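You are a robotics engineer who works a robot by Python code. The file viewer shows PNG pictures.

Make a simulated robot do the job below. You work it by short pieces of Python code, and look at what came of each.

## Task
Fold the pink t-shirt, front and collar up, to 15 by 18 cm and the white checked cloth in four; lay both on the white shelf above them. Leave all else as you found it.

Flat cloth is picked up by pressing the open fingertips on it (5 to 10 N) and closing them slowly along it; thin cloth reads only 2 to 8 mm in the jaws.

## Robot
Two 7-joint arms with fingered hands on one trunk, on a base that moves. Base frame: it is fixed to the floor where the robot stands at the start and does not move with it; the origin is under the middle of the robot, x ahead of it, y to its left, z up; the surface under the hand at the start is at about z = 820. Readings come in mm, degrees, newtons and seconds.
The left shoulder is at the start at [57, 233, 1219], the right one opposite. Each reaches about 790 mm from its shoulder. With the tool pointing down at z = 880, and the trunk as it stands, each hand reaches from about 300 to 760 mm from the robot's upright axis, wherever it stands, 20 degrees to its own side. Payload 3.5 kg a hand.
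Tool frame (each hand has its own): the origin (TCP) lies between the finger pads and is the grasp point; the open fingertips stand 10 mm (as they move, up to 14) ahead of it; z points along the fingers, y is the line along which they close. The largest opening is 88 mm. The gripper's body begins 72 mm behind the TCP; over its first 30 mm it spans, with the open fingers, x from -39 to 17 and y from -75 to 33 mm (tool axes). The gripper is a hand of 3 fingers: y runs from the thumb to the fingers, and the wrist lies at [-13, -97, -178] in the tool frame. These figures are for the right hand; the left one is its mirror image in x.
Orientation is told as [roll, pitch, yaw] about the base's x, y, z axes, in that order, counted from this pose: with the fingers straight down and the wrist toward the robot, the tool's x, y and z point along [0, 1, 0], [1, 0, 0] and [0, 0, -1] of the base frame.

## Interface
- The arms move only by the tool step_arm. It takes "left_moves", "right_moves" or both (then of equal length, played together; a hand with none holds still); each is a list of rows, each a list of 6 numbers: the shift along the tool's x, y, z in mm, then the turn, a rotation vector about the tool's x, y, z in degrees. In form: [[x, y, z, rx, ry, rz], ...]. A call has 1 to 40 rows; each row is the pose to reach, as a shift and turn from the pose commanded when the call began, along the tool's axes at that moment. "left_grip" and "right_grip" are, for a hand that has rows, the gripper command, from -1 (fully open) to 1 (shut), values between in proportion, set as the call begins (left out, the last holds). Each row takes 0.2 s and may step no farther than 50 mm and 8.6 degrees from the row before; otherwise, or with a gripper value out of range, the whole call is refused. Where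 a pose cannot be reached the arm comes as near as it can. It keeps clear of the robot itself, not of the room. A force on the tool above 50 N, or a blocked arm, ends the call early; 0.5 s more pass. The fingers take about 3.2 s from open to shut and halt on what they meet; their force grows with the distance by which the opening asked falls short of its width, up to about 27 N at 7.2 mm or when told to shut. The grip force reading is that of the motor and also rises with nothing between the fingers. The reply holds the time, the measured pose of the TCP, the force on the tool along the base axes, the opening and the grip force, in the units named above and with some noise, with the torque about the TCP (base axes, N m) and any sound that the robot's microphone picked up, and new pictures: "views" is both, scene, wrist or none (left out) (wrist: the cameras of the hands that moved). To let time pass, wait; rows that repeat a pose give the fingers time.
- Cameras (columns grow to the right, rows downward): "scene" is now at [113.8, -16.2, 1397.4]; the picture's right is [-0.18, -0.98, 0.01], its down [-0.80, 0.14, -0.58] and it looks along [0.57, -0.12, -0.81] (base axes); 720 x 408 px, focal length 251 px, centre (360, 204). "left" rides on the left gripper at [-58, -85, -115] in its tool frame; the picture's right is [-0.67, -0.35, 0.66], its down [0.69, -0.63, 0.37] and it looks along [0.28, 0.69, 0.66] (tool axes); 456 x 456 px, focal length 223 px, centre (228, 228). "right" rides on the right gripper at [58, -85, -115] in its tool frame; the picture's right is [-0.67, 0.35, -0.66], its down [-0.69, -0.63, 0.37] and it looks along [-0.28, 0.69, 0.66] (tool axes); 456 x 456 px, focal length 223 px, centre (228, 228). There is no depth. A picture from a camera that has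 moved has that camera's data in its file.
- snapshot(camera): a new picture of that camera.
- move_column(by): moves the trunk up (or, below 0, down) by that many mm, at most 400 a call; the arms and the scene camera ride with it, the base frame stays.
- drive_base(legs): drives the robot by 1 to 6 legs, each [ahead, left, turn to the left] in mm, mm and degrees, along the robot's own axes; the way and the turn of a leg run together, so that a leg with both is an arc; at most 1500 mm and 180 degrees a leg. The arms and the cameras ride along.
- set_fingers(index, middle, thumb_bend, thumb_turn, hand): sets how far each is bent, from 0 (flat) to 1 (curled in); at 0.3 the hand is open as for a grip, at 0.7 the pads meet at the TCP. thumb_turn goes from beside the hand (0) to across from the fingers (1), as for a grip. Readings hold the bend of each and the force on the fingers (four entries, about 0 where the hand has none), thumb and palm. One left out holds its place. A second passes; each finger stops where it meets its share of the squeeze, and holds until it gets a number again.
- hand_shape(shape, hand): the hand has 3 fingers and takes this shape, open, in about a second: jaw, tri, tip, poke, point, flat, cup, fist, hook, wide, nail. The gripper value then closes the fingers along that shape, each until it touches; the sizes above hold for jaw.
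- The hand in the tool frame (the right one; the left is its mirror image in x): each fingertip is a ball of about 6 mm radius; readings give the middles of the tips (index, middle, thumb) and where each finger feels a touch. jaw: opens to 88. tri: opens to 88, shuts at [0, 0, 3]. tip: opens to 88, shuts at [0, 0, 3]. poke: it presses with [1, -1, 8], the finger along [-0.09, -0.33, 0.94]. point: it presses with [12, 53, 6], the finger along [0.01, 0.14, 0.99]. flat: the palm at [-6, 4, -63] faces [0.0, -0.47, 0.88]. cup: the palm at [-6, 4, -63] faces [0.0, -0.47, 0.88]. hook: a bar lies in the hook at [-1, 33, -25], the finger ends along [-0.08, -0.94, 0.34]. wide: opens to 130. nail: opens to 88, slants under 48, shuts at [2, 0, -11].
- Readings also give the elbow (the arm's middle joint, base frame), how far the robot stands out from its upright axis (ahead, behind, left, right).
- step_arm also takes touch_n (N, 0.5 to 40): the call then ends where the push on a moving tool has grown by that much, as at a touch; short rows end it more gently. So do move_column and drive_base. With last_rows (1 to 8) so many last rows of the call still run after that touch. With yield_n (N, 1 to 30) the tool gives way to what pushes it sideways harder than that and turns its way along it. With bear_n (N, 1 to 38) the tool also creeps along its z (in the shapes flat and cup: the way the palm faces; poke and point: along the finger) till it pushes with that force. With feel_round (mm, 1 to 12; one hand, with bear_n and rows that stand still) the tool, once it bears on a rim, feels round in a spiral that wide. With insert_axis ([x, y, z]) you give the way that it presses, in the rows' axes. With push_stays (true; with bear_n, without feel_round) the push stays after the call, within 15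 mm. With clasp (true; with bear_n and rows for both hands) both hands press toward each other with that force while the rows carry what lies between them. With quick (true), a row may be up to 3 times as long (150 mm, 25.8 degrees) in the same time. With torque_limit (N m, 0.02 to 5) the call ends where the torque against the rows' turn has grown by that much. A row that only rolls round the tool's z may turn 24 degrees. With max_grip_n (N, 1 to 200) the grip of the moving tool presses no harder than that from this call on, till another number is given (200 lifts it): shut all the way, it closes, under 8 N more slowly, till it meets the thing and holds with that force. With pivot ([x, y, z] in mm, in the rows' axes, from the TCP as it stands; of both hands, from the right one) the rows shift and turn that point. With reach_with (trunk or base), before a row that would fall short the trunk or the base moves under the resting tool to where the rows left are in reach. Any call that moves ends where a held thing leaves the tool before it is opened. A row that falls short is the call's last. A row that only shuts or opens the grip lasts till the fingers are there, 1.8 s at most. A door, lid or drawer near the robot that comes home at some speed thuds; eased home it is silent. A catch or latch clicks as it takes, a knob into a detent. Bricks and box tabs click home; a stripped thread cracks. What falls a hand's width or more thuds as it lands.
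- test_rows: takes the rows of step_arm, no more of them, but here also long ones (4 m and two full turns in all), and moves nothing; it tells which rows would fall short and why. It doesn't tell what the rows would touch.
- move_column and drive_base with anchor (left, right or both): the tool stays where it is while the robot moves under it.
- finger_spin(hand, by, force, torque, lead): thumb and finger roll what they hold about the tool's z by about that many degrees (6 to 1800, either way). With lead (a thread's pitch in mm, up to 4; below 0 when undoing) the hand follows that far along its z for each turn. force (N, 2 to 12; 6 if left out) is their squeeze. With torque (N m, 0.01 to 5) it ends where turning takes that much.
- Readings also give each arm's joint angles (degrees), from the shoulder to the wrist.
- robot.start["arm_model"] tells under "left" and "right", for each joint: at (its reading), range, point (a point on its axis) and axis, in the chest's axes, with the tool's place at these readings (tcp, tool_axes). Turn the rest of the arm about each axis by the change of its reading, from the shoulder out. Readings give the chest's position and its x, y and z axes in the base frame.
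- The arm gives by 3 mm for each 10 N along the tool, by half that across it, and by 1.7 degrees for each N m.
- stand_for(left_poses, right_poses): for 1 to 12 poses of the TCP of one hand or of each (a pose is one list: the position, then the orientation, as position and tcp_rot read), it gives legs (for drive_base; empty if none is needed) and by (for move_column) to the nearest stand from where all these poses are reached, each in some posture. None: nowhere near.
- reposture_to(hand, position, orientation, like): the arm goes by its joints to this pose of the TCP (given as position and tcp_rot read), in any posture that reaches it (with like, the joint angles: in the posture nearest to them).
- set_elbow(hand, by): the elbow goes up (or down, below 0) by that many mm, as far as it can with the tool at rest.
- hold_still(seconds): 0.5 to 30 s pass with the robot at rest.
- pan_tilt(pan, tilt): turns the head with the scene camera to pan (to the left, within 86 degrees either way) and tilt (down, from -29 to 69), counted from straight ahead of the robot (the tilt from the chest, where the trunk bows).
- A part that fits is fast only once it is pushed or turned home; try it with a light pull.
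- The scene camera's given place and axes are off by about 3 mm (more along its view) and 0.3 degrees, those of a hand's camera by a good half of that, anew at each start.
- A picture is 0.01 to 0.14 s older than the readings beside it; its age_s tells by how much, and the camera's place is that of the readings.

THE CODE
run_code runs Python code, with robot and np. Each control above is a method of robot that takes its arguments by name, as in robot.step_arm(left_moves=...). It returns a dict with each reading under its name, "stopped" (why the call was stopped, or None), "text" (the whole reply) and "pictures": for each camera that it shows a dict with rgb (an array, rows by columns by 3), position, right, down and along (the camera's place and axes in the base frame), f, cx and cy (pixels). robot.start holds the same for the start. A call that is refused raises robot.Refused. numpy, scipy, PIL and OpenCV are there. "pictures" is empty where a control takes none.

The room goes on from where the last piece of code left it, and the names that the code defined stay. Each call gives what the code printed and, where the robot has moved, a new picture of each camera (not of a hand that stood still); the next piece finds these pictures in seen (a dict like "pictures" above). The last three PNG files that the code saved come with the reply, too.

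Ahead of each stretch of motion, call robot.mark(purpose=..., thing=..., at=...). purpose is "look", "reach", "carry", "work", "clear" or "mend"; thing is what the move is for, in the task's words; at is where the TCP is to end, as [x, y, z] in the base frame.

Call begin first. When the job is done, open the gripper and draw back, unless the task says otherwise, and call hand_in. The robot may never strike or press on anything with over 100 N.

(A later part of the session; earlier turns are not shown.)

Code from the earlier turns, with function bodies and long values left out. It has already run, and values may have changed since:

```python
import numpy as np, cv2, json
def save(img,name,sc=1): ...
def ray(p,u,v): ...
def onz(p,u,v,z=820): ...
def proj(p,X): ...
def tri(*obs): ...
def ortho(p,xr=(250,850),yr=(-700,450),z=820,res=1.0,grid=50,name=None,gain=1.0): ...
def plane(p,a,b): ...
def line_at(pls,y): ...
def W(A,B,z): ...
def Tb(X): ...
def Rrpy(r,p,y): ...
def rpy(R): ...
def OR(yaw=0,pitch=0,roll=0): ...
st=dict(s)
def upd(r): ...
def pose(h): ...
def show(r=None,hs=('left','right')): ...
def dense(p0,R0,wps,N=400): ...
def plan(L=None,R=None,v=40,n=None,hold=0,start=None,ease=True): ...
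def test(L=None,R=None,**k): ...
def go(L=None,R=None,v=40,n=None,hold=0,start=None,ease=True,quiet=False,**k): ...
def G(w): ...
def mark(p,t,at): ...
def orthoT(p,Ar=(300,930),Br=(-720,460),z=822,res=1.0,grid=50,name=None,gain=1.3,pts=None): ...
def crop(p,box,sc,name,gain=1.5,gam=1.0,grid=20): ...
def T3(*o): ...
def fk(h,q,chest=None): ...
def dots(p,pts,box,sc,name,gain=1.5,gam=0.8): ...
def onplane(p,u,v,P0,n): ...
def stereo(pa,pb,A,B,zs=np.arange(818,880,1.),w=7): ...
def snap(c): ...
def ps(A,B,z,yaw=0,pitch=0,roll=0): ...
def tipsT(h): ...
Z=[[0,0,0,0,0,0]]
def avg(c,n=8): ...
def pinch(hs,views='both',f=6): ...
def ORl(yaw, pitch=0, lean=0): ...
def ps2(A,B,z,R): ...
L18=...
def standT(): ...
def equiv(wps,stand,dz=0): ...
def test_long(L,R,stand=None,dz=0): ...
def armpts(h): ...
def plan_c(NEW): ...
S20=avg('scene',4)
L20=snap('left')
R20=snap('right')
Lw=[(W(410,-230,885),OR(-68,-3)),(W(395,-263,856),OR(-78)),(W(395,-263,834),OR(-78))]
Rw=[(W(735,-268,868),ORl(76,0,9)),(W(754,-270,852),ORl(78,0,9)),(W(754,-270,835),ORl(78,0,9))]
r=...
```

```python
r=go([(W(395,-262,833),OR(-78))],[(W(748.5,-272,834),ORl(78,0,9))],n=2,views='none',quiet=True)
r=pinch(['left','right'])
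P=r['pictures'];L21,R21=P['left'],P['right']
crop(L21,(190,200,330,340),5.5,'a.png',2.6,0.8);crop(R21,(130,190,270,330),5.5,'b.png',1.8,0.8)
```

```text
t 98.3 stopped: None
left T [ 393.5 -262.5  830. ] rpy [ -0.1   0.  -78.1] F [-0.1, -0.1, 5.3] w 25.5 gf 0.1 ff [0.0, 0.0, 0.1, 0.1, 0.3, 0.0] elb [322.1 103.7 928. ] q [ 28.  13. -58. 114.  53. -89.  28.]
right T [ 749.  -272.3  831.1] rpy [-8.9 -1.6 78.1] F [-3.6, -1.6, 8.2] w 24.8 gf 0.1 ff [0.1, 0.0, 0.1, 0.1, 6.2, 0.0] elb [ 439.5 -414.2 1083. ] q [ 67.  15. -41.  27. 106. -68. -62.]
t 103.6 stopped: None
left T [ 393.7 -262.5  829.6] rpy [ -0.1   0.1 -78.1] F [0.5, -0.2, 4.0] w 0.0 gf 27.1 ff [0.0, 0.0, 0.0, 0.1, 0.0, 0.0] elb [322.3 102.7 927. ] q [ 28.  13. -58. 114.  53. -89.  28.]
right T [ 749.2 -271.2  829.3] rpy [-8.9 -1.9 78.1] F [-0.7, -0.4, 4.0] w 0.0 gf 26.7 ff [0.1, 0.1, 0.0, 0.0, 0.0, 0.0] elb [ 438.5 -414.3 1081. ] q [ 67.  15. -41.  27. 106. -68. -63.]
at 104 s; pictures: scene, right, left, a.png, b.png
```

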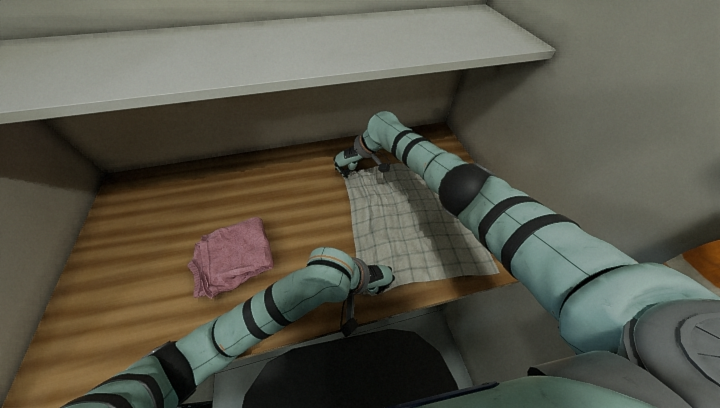

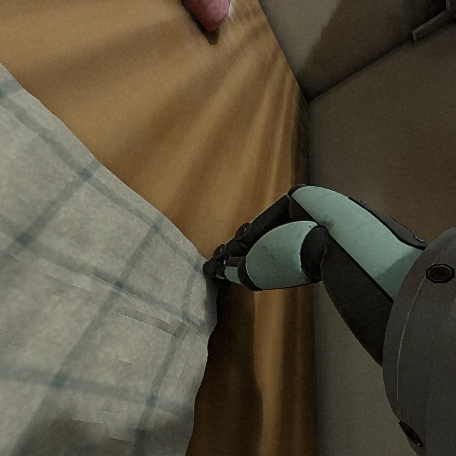

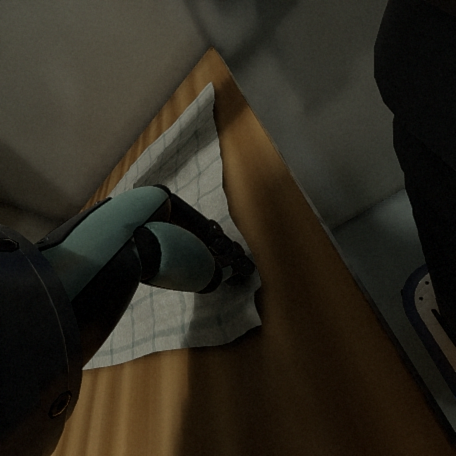

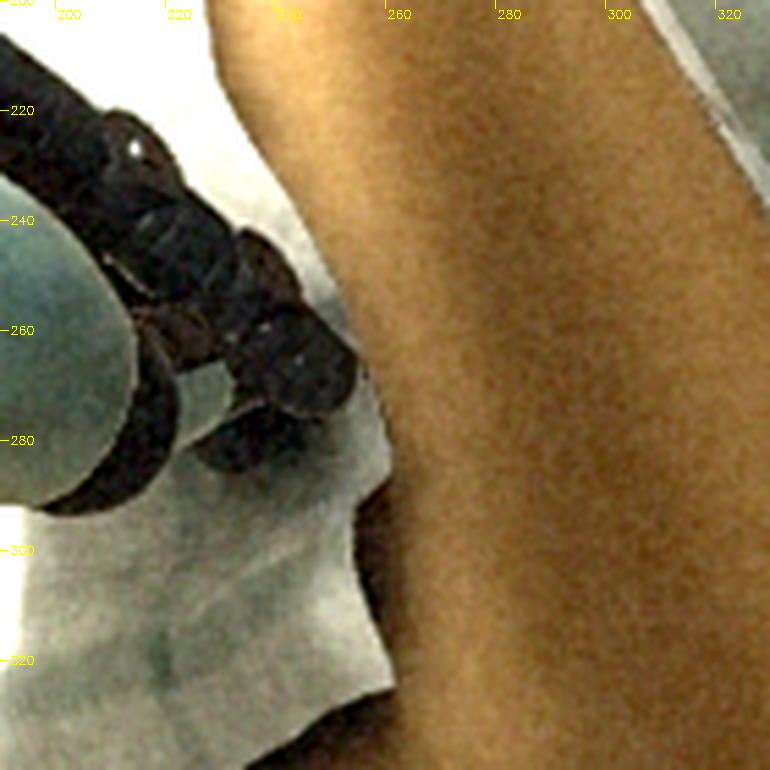

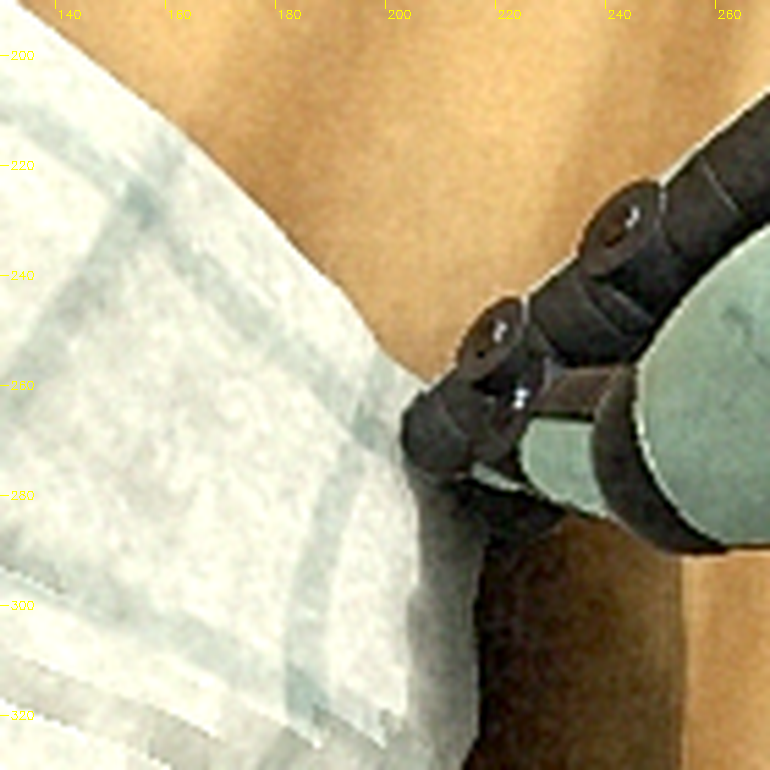

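```python
print(st['left_fingertips'],st['right_fingertips'],st['left_bend'],st['right_bend'])
mark('work','white checked cloth: first fold',W(395,-255,846))
r=go([(W(394,-259,846),OR(-78))],[(W(748,-267,846),ORl(78,0,10))],n=3,views='both')
P=r['pictures'];L21,R21=P['left'],P['right']
crop(L21,(170,200,330,370),5,'a.png',2.6,0.8);crop(R21,(130,190,290,360),5,'b.png',1.8,0.8)
```

```text
[[-4.0, -2.4, 1.3], [10.0, 0.5, 2.8], [1.3, 6.4, -1.2]] [[5.5, -3.3, 0.0], [-8.4, -1.6, 2.1], [-1.0, 2.5, 2.0]] [0.72, 0.72, 0.72, 1.0] [0.72, 0.72, 0.7, 1.0]
t 104.8 stopped: None
left T [ 394.8 -258.8  845.3] rpy [  0.3  -0.1 -77.6] F [0.3, 1.0, 1.0] w 0.0 gf 2.9 ff [0.0, 0.0, 0.0, 0.0, 0.0, 0.0] elb [326.2 104.2 929. ] q [ 28.  13. -58. 117.  54. -92.  30.]
right T [ 748.1 -268.6  842.8] rpy [-9.6 -2.2 78.2] F [0.0, -0.5, -1.6] w 0.0 gf 9.3 ff [0.0, 0.1, 0.1, 0.0, 0.0, 0.1] elb [ 433.8 -434.  1076. ] q [ 65.  18. -42.  37. 104. -68. -56.]
at 105 s; pictures: scene, right, left, a.png, b.png
```

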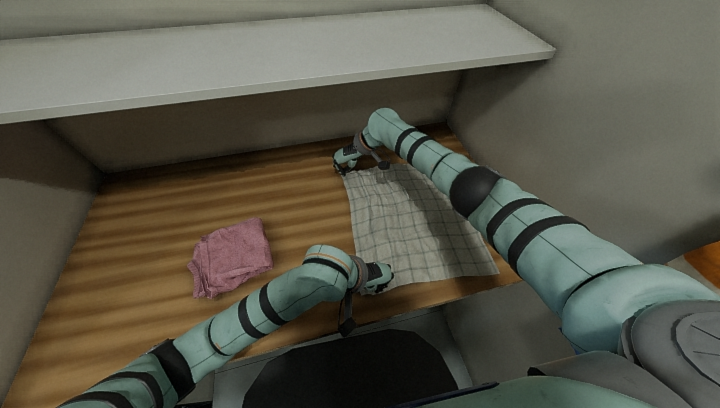

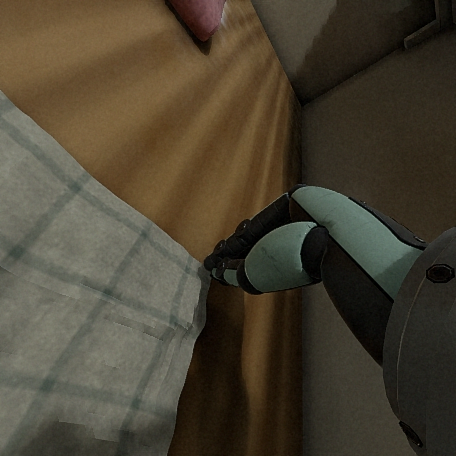

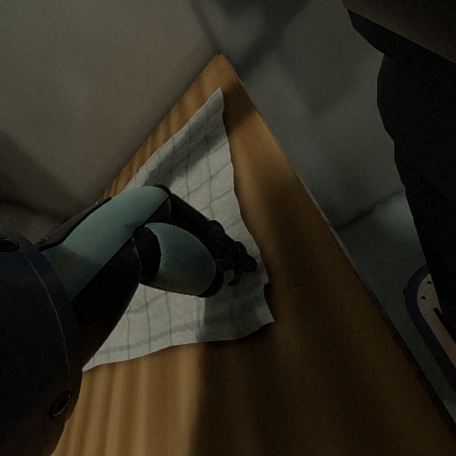

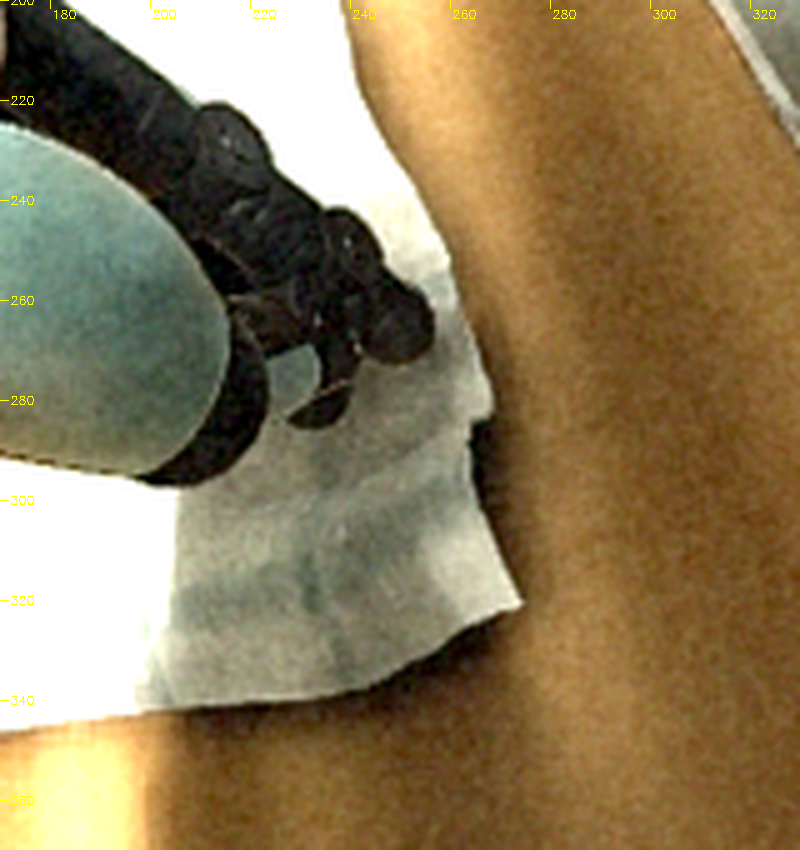

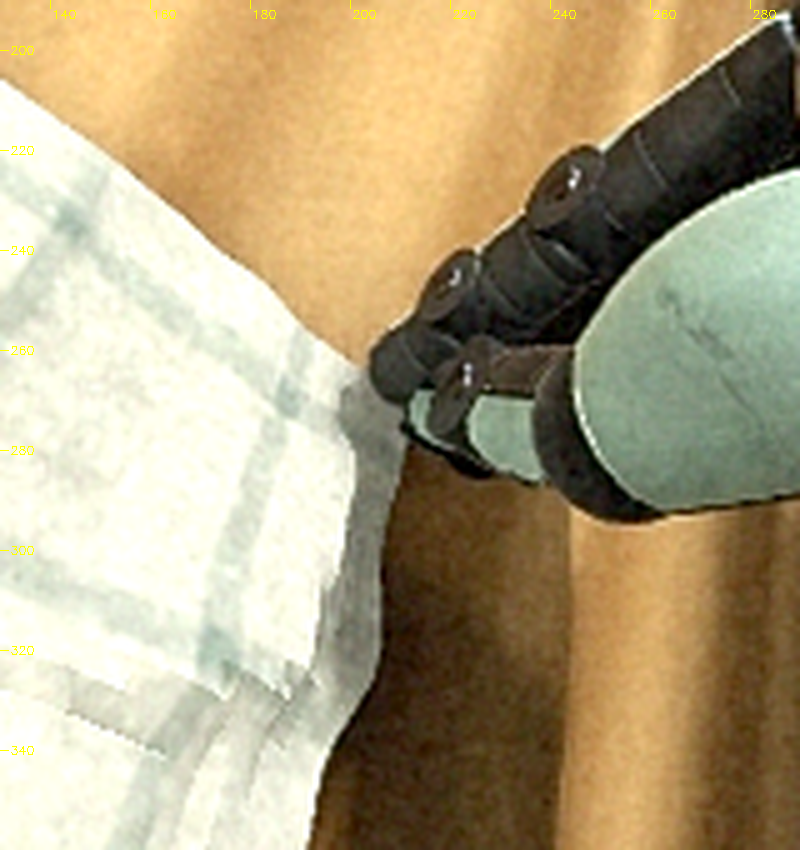

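```python
S21=avg('scene',4)
print('NL',Tb(onz(L21,274,321,823)),'FL',Tb(onz(R21,203,263,823)))
orthoT(L21,(340,460),(-330,-210),z=823,res=0.16,name='a.png',gain=2.2,grid=20)
orthoT(R21,(680,800),(-340,-220),z=823,res=0.16,name='b.png',gain=1.6,grid=20)
orthoT(S21,(330,820),(-680,-150),z=823,res=0.6,name='c.png',gain=1.4)
```

```text
NL [ 391.9 -226.5  823. ] FL [ 750.5 -258.8  823. ]
at 105 s; pictures: a.png, b.png, c.png
```

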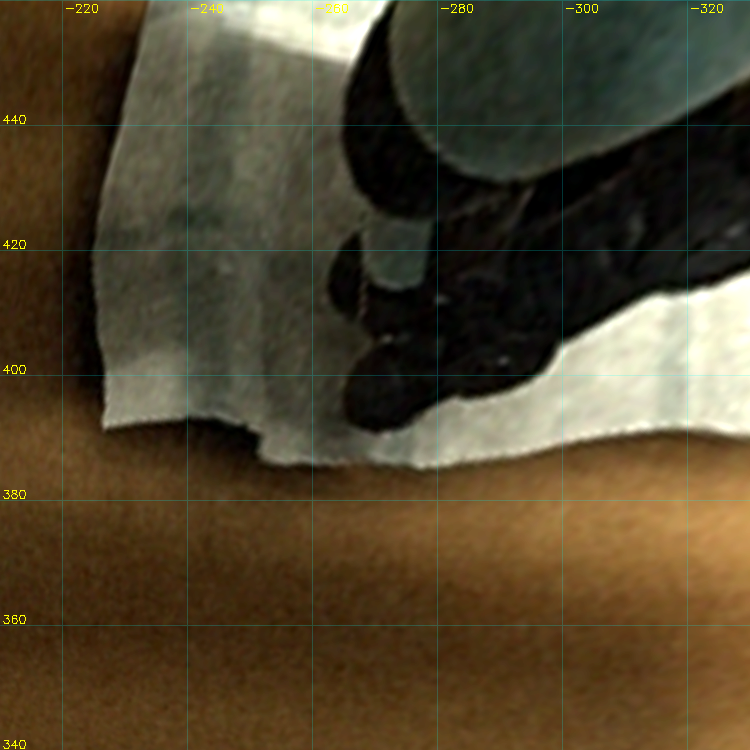

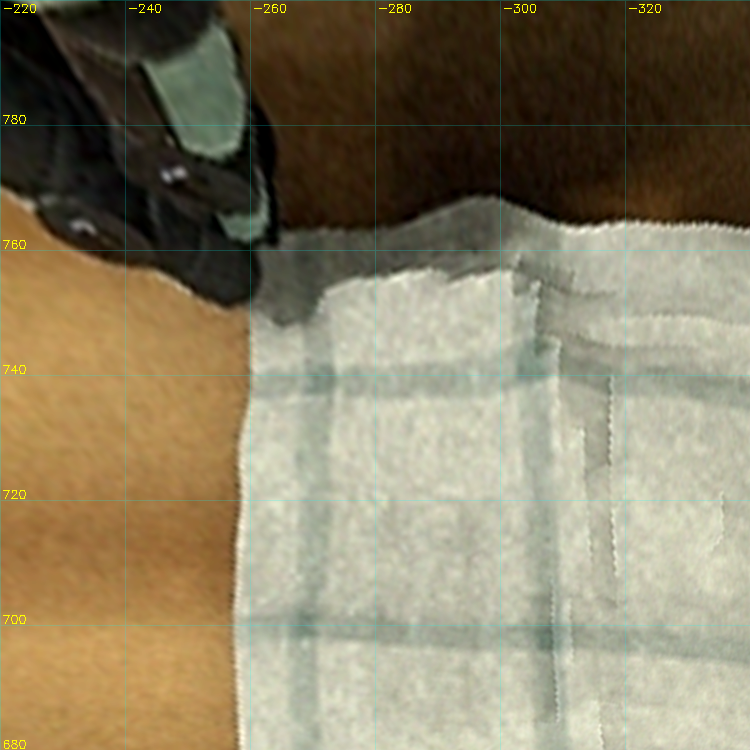

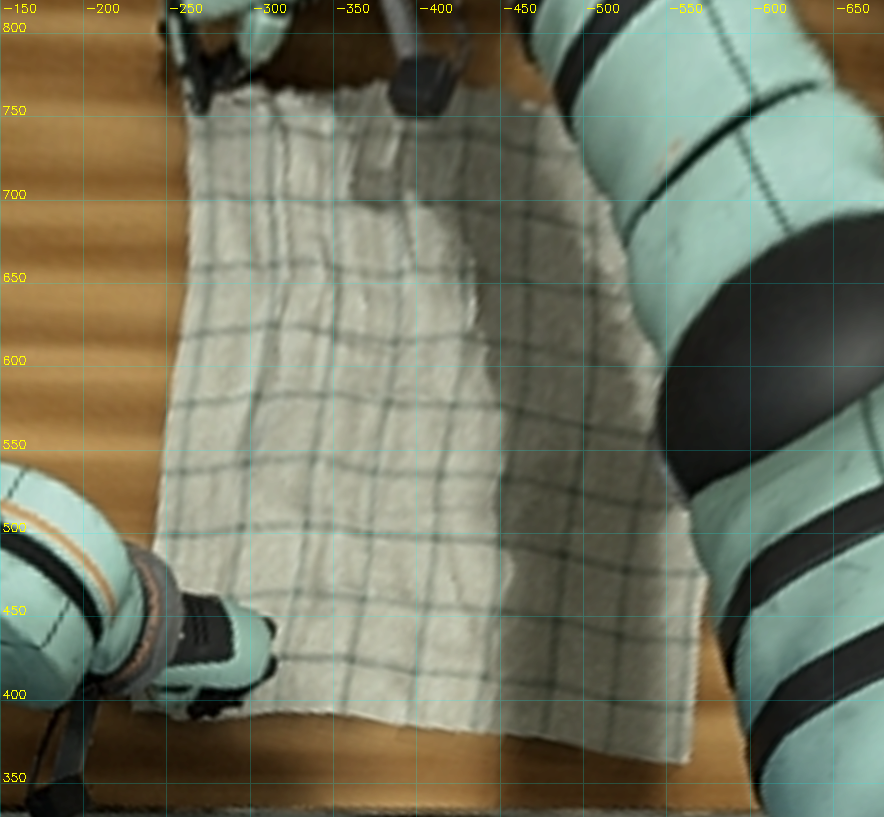

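```python
mark('mend','white checked cloth: pinch the left corners anew',W(736,-286,830))
Lw=[(W(405,-252,850),OR(-58,-1)),(W(408,-250,844),OR(-50,-1)),(W(408,-250,834),OR(-50,-1))]
Rw=[(W(740,-281,850),ORl(58,-1,3)),(W(736,-286,844),OR(50,-1)),(W(736,-286,834),OR(50,-1))]
r=test(Lw,Rw,n=9)
if 'every row' in r['text']:
    r=go(Lw,Rw,n=9,left_grip=G(34),right_grip=G(34),views='none')
    r=upd(robot.step_arm(left_moves=Z*4,right_moves=Z*4,bear_n=8,views='wrist'));show(r)
    P=r['pictures'];L21,R21=P['left'],P['right']
    print(tipsT('left'),tipsT('right'))
    orthoT(L21,(360,460),(-300,-200),z=823,res=0.14,name='a.png',gain=2.0,pts=tipsT('left'),grid=20)
    orthoT(R21,(690,790),(-330,-230),z=823,res=0.14,name='b.png',gain=1.8,pts=tipsT('right'),grid=20)
```

```text
every row is in reach
left fingertips at the last pose, as now bent (base frame): [[370.0, -300.0, 832.0], [385.0, -290.0, 831.0], [379.0, -297.0, 836.0]]
right fingertips at the last pose, as now bent (base frame): [[693.0, -363.0, 831.0], [704.0, -375.0, 831.0], [698.0, -369.0, 833.0]]
t 107.5 stopped: None
left T [ 408.  -250.4  834.1] rpy [ -0.3  -1.  -50.2] F [0.9, 1.1, 0.9] w 32.9 gf 0.1 ff [0.0, 0.0, 0.1, 0.0, 0.0, 0.1] elb [286.7  97.6 912. ] q [ 21.  10. -59. 119.  34. -98.  55.]
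right T [ 735.2 -285.5  833.5] rpy [-0.1 -0.9 49.9] F [0.5, -0.7, -0.8] w 34.7 gf 0.1 ff [0.1, 0.0, 0.1, 0.0, 0.0, 0.0] elb [ 415.5 -476.4 1060. ] q [ 60.  26. -48.  54.  90. -58. -15.]
t 108.8 stopped: None
left T [ 407.1 -250.3  830.3] rpy [ -0.3  -0.9 -50.2] F [-0.5, -0.7, 9.5] w 34.5 gf 0.0 ff [0.0, 0.0, 0.0, 0.0, 0.0, 0.0] elb [287.6  98.7 913. ] q [ 21.  11. -60. 118.  34. -96.  55.]
right T [ 735.1 -285.4  830.5] rpy [-0.2 -0.8 49.9] F [0.8, -2.2, 10.1] w 33.6 gf 0.1 ff [0.0, 0.0, 0.0, 0.0, 1.2, 0.1] elb [ 416.  -472.3 1059. ] q [ 60.  25. -48.  52.  90. -57. -16.]
[[ 417.8 -270.7  827.4]
 [ 428.7 -262.1  827. ]
 [ 392.3 -232.9  827.7]] [[ 745.4 -264.1  828.3]
 [ 757.  -273.1  828.5]
 [ 720.8 -304.4  827.3]]
at 109 s; pictures: scene, right, left, a.png, b.png
```

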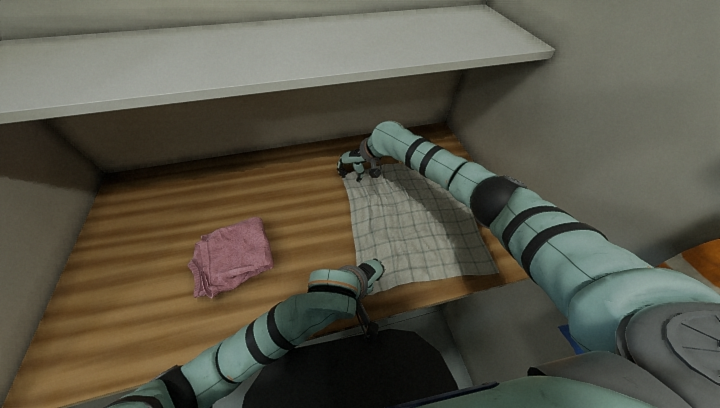

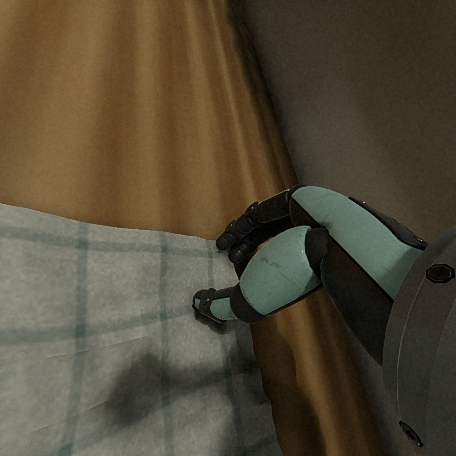

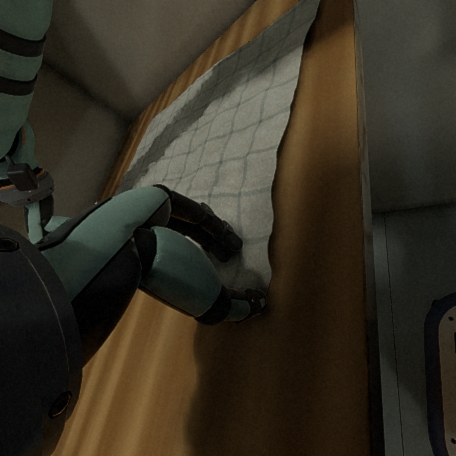

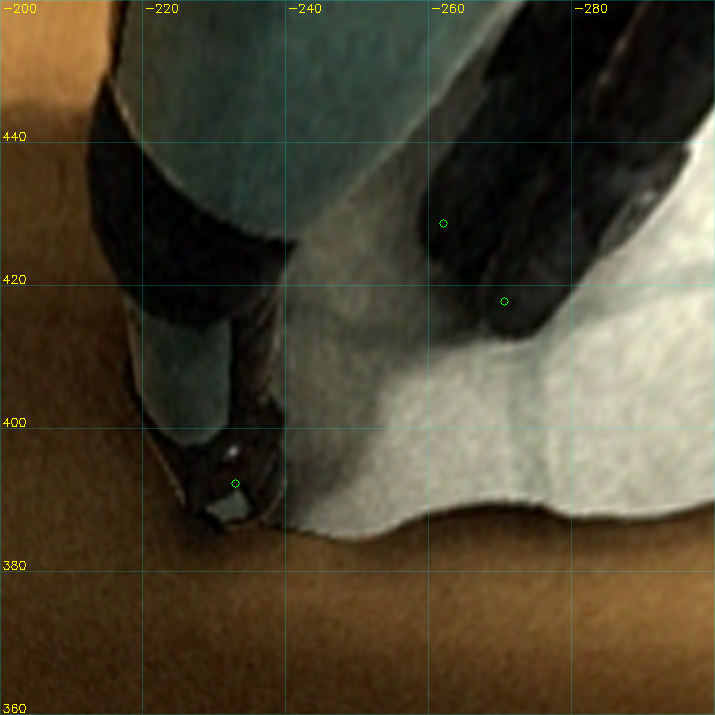

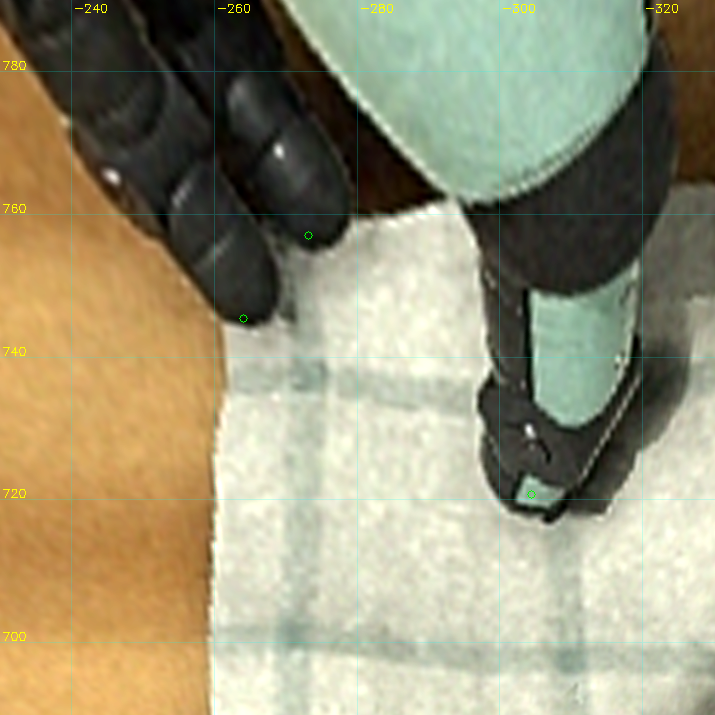

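```python
r=upd(robot.step_arm(left_moves=Z*2,right_moves=Z*2,bear_n=8,left_grip=1,right_grip=1,views='wrist'));show(r)
print(st['left_fingertips'],st['right_fingertips'])
P=r['pictures'];L21,R21=P['left'],P['right']
crop(L21,(170,200,330,350),5,'a.png',2.6,0.8);crop(R21,(130,190,290,340),5,'b.png',1.8,0.8)
```

```text
t 111.5 stopped: None
left T [ 407.7 -250.7  830.2] rpy [ -0.2  -1.2 -50.2] F [0.6, 1.1, 9.0] w 0.0 gf 26.7 ff [0.1, 0.0, 0.0, 0.1, 0.0, 0.0] elb [286.6  98.6 912. ] q [ 21.  11. -60. 118.  33. -96.  55.]
right T [ 735.4 -285.2  828.7] rpy [-0.2 -1.1 49.8] F [0.7, -1.6, 6.3] w 0.0 gf 27.1 ff [0.1, 0.0, 0.0, 0.1, 0.0, 0.0] elb [ 415.  -472.4 1058. ] q [ 60.  25. -48.  52.  90. -57. -17.]
[[-4.6, -1.9, 2.1], [10.0, -3.2, 3.1], [2.0, 1.0, 2.4]] [[4.8, -5.1, 1.6], [-8.4, -4.8, 1.6], [-1.5, -2.1, 0.0]]
at 111 s; pictures: scene, right, left, a.png, b.png
```

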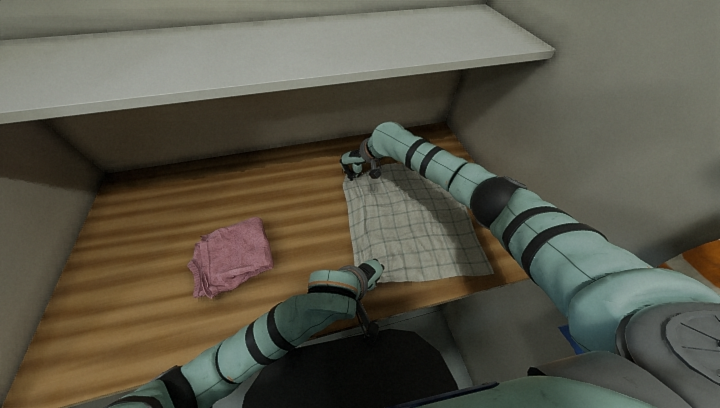

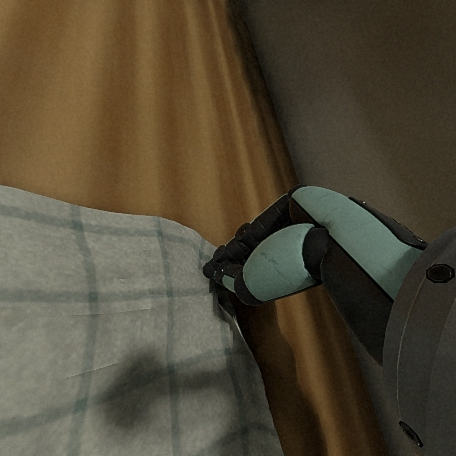

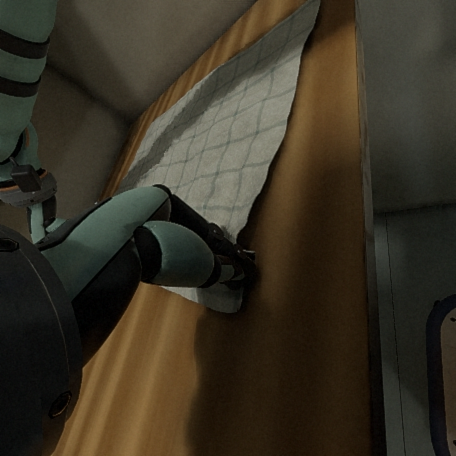

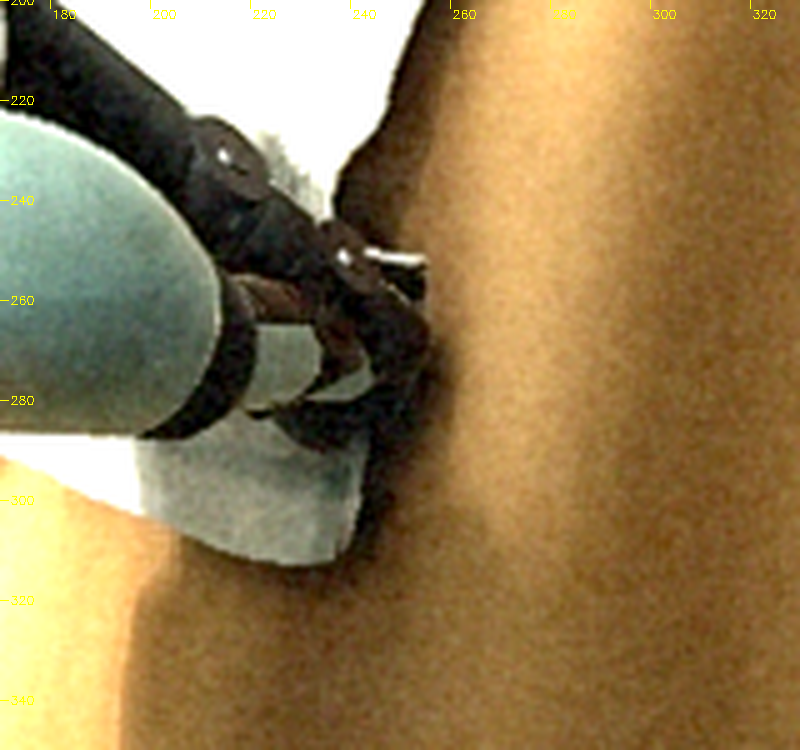

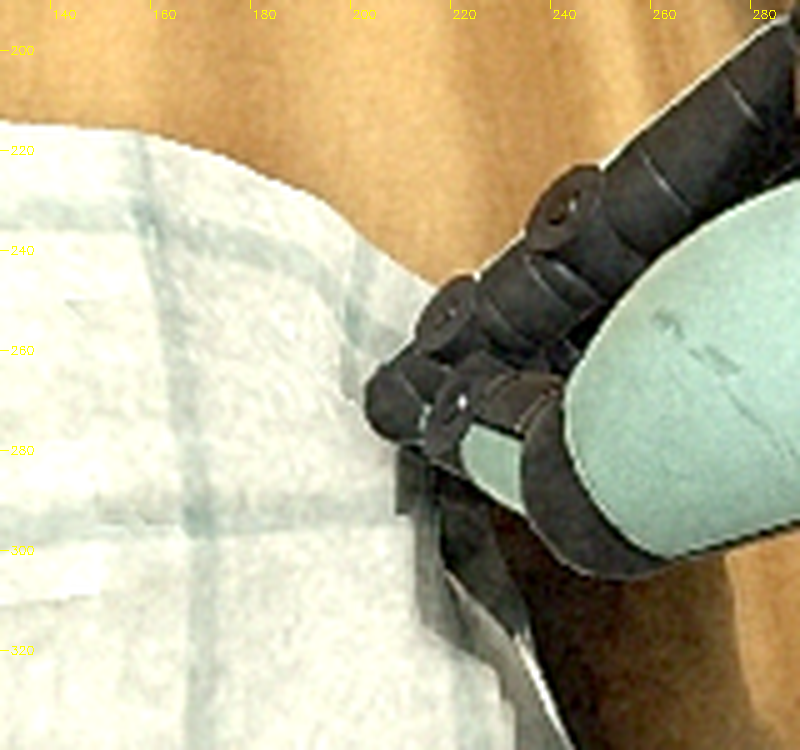

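```python
show()
mark('work','white checked cloth: first fold',W(405,-235,855))
r=go([(W(406,-240,855),OR(-50,-1))],[(W(735,-274,855),ORl(50,-1,3))],n=4,views='both')
P=r['pictures'];L21,R21=P['left'],P['right']
print(st['left_fingertips'],st['right_fingertips'])
crop(L21,(150,170,350,370),4,'a.png',2.4,0.8);crop(R21,(100,170,300,370),4,'b.png',1.8,0.8)
```

```text
left T [ 407.7 -250.7  830.2] rpy [ -0.2  -1.2 -50.2] F [0.6, 1.1, 9.0] w 0.0 gf 26.7 ff [0.1, 0.0, 0.0, 0.1, 0.0, 0.0] elb [286.6  98.6 912. ] q [ 21.  11. -60. 118.  33. -96.  55.]
right T [ 735.4 -285.2  828.7] rpy [-0.2 -1.1 49.8] F [0.7, -1.6, 6.3] w 0.0 gf 27.1 ff [0.1, 0.0, 0.0, 0.1, 0.0, 0.0] elb [ 415.  -472.4 1058. ] q [ 60.  25. -48.  52.  90. -57. -17.]
t 112.8 stopped: None
left T [ 406.3 -239.7  852.8] rpy [  0.1  -0.8 -50.2] F [0.4, -0.9, 0.3] w 0.0 gf 21.5 ff [0.0, 0.1, 0.0, 0.0, 0.0, 0.0] elb [283.6  98.2 911. ] q [  20.   10.  -58.  123.   37. -103.   56.]
right T [ 734.7 -275.1  851.5] rpy [-2.2 -2.5 50.3] F [-0.2, -0.7, -0.9] w 0.0 gf 3.5 ff [0.1, 0.0, 0.1, 0.0, 0.1, 0.0] elb [ 413.4 -484.7 1062. ] q [ 59.  27. -49.  60.  86. -57. -10.]
[[-6.1, 4.2, 4.5], [9.5, -1.4, 2.2], [0.5, -0.3, 2.0]] [[4.5, -2.4, 1.9], [-9.8, -2.4, 0.4], [-1.2, -1.0, -1.5]]
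at 113 s; pictures: scene, right, left, a.png, b.png
```

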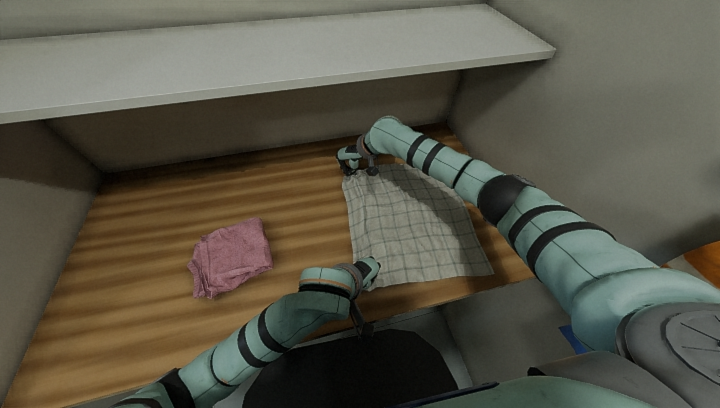

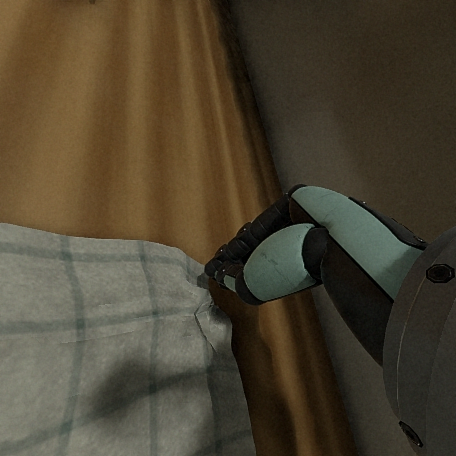

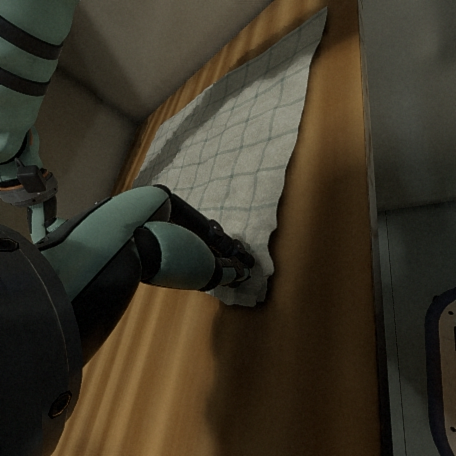

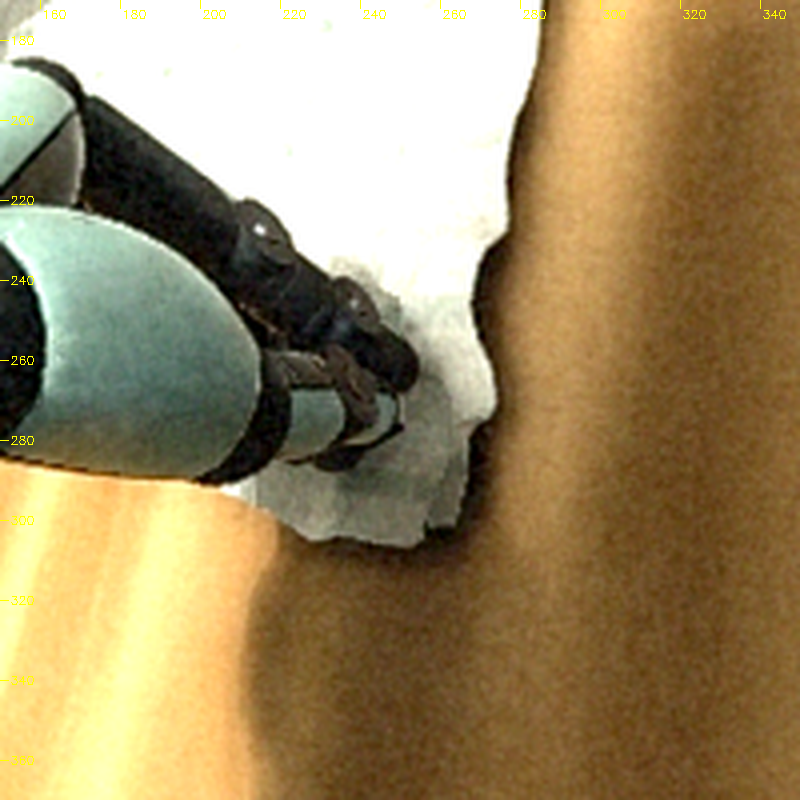

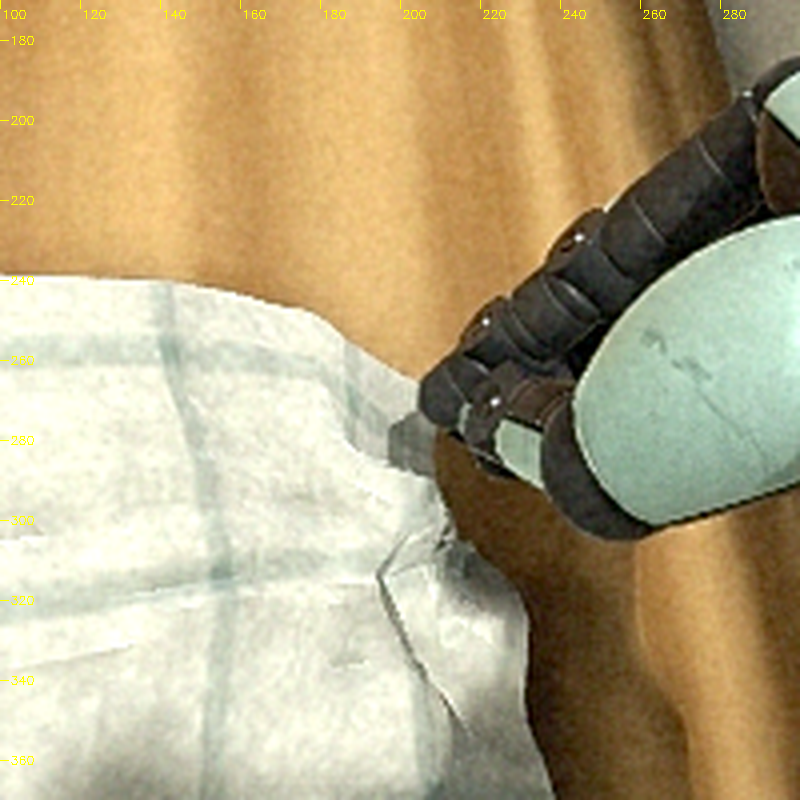

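```python
S22=avg('scene',6)
orthoT(S22,(330,820),(-660,-170),z=823,res=0.5,name='c.png',gain=1.5)
orthoT(snap('left'),(330,820),(-660,-170),z=823,res=0.5,name='a.png',gain=1.7)
show()
```

```text
left T [ 406.3 -239.7  852.8] rpy [  0.1  -0.8 -50.2] F [0.4, -0.9, 0.3] w 0.0 gf 21.5 ff [0.0, 0.1, 0.0, 0.0, 0.0, 0.0] elb [283.6  98.2 911. ] q [  20.   10.  -58.  123.   37. -103.   56.]
right T [ 734.7 -275.1  851.5] rpy [-2.2 -2.5 50.3] F [-0.2, -0.7, -0.9] w 0.0 gf 3.5 ff [0.1, 0.0, 0.1, 0.0, 0.1, 0.0] elb [ 413.4 -484.7 1062. ] q [ 59.  27. -49.  60.  86. -57. -10.]
at 114 s; pictures: c.png, a.png
```

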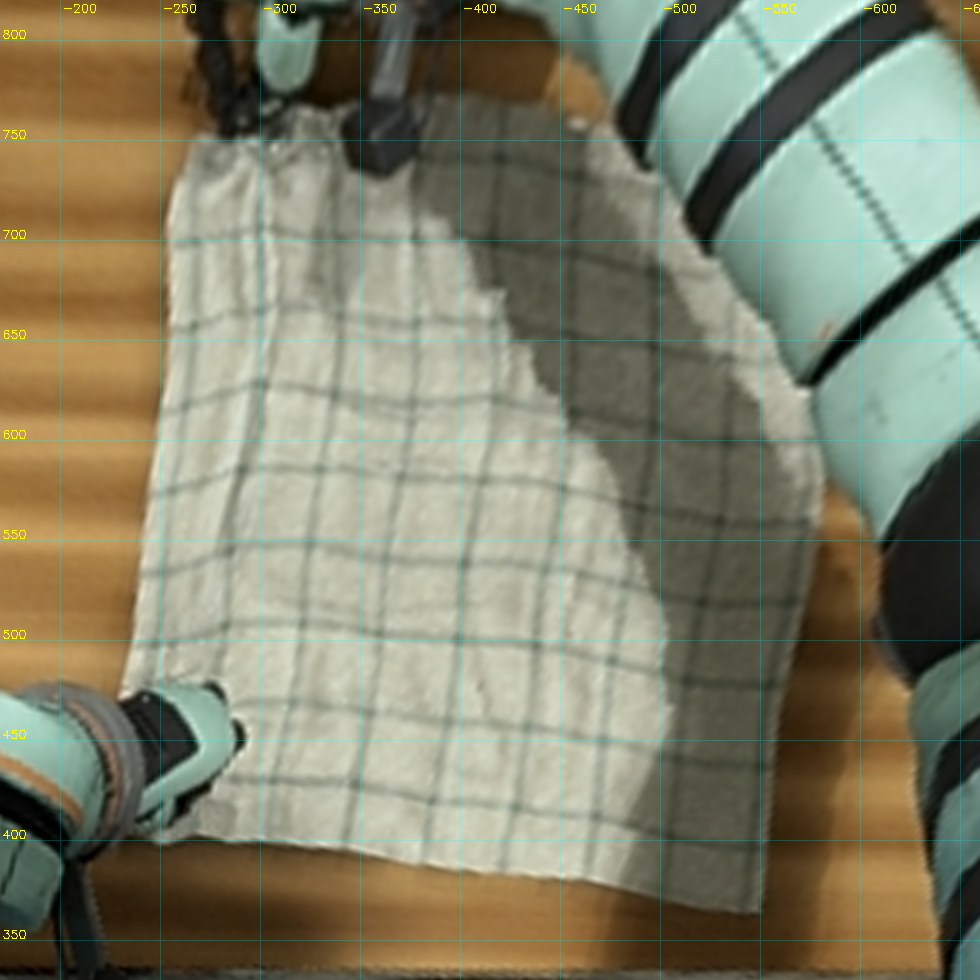

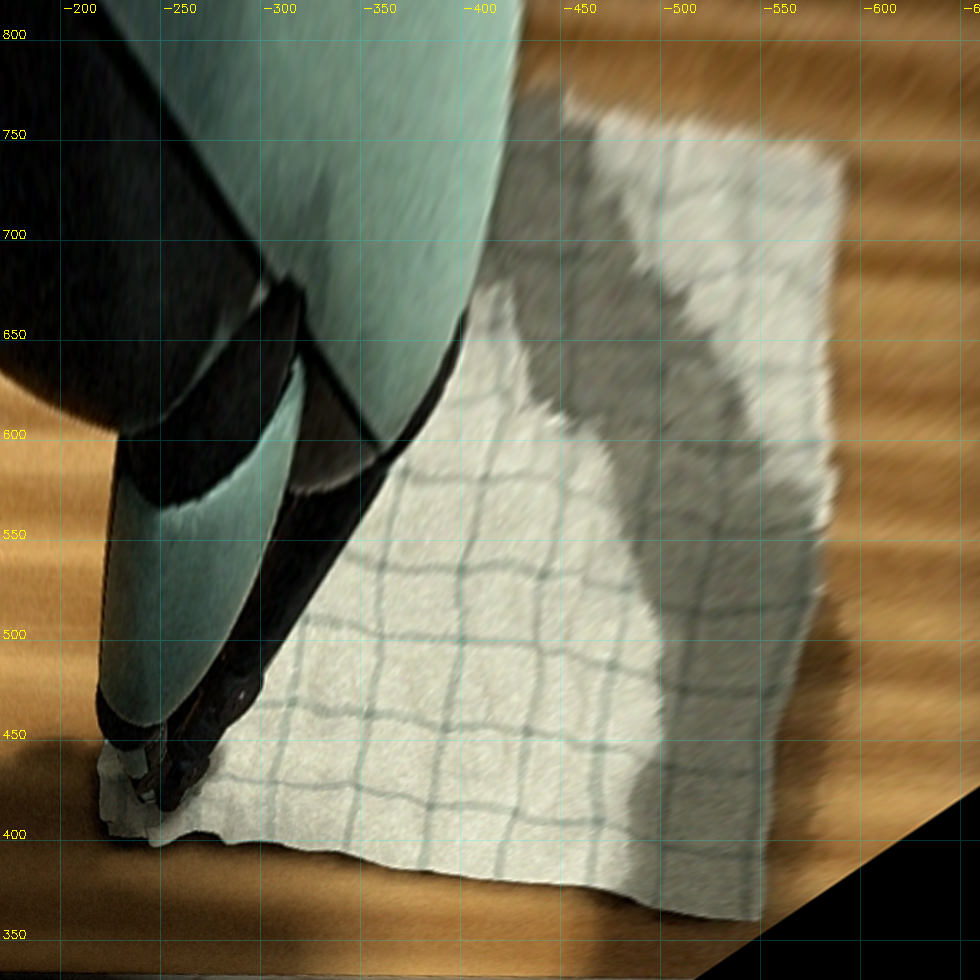

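```python
Lw=[(W(412,-320,872),OR(-72,-1)),(W(420,-383,854),OR(-85,-0.5)),(W(420,-383,834),OR(-85,-0.5))]
Rw=[(W(732,-355,872),ORl(64,-1,6)),(W(728,-416,854),ORl(74,-1.5,7)),(W(728,-416,834),ORl(74,-1.5,7))]
r=test(Lw,Rw,v=30)
Lf=[(W(420,-385,930),OR(-85,-4)),(W(415,-395,1020),OR(-82,-8)),(W(415,-320,990),OR(-80,-14)),(W(415,-170,850),OR(-80,-35))]
Rf=[(W(722,-412,930),ORl(74,-8,24)),(W(718,-410,1020),ORl(74,-16,42)),(W(720,-330,990),ORl(74,-10,40)),(W(722,-175,850),ORl(76,8,26))]
print(test_long(Lw+Lf,Rw+Rf))
for p,R in Rf:
    print(Tb(p+R@np.array([-13,-97,-178])),Tb(p+R@np.array([-39,33,-100])),Tb(p+R@np.array([-24,40,-70])),Tb(p+R@np.array([58,-85,-115])))
```

```text
every row is in reach
left fingertips at the last pose, as now bent (base frame): [[367.0, -430.0, 831.0], [384.0, -429.0, 833.0], [375.0, -428.0, 835.0]]
right fingertips at the last pose, as now bent (base frame): [[670.0, -500.0, 832.0], [683.0, -498.0, 831.0], [677.0, -500.0, 836.0]]
every row is in reach
[ 636.8 -531.7 1070.2] [ 718.8 -404.7 1042. ] [ 720.1 -389.9 1011.1] [ 604.3 -492.3  989.3]
[ 601.5 -550.4 1109.4] [ 676.3 -416.8 1124. ] [ 686.7 -398.2 1097.2] [ 595.  -503.  1026.5]
[ 601.  -455.1 1097. ] [ 684.9 -326.2 1096.6] [ 694.6 -310.4 1067.8] [ 592.1 -413.7 1011.2]
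[ 634.6 -247.3 1018.5] [ 724.7 -139.2  956.4] [ 725.7 -132.9  922.7] [ 601.5 -227.1  931.1]
at 114 s; pictures: scene
```

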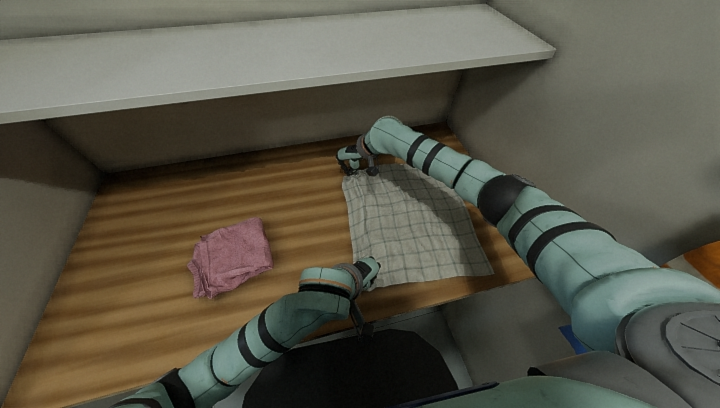

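```python
mark('mend','white checked cloth: pinch the centre line',W(728,-416,830))
r=go(Lw,Rw,v=24,left_grip=G(66),right_grip=G(66),views='none')
r=upd(robot.step_arm(left_moves=Z*4,right_moves=Z*4,bear_n=7,views='both'));show(r)
P=r['pictures'];L23,R23=P['left'],P['right']
print(tipsT('left'),tipsT('right'))
orthoT(L23,(360,500),(-470,-300),z=823,res=0.2,name='a.png',gain=2.0,pts=list(tipsT('left'))+[Tb(pose('left')[0])],grid=20)
orthoT(R23,(650,790),(-500,-330),z=823,res=0.2,name='b.png',gain=1.8,pts=list(tipsT('right'))+[Tb(pose('right')[0])],grid=20)
```

```text
t 117.2 stopped: None
left T [ 420.8 -383.2  834.7] rpy [ -0.2  -0.5 -85. ] F [-0.3, 0.1, 2.2] w 65.8 gf 0.2 ff [0.1, 0.0, 0.0, 0.1, 0.0, 0.0] elb [387.5   0.5 982. ] q [ 48.  -2. -64.  86.  58. -75.  23.]
right T [ 727.4 -415.1  834.2] rpy [-6.8 -3.8 74.2] F [-0.2, 0.1, -0.6] w 65.1 gf 0.0 ff [0.0, 0.0, 0.1, 0.0, 0.0, 0.0] elb [ 405.5 -511.8 1068. ] q [ 58.  32. -35.  39. 114. -77. -63.]
t 118.5 stopped: None
left T [ 420.2 -382.8  830.6] rpy [ -0.2  -0.6 -85. ] F [-0.8, 0.4, 1.4] w 65.8 gf 0.1 ff [0.0, 0.0, 0.1, 0.0, 0.0, 0.1] elb [386.5   0.4 981. ] q [ 48.  -2. -64.  86.  58. -74.  22.]
right T [ 728.9 -415.3  831.6] rpy [-6.9 -3.2 74.1] F [-1.1, 1.7, 7.9] w 64.6 gf 0.2 ff [0.0, 0.0, 0.0, 0.1, 2.0, 0.0] elb [ 409.8 -505.2 1070. ] q [ 58.  31. -35.  36. 114. -77. -64.]
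[[ 418.7 -422.8  827.4]
 [ 431.8 -422.   827.5]
 [ 416.5 -342.3  827.7]] [[ 735.6 -376.8  830. ]
 [ 749.3 -380.7  831.3]
 [ 718.8 -453.3  827.6]]
at 118 s; pictures: scene, right, left, a.png, b.png
```

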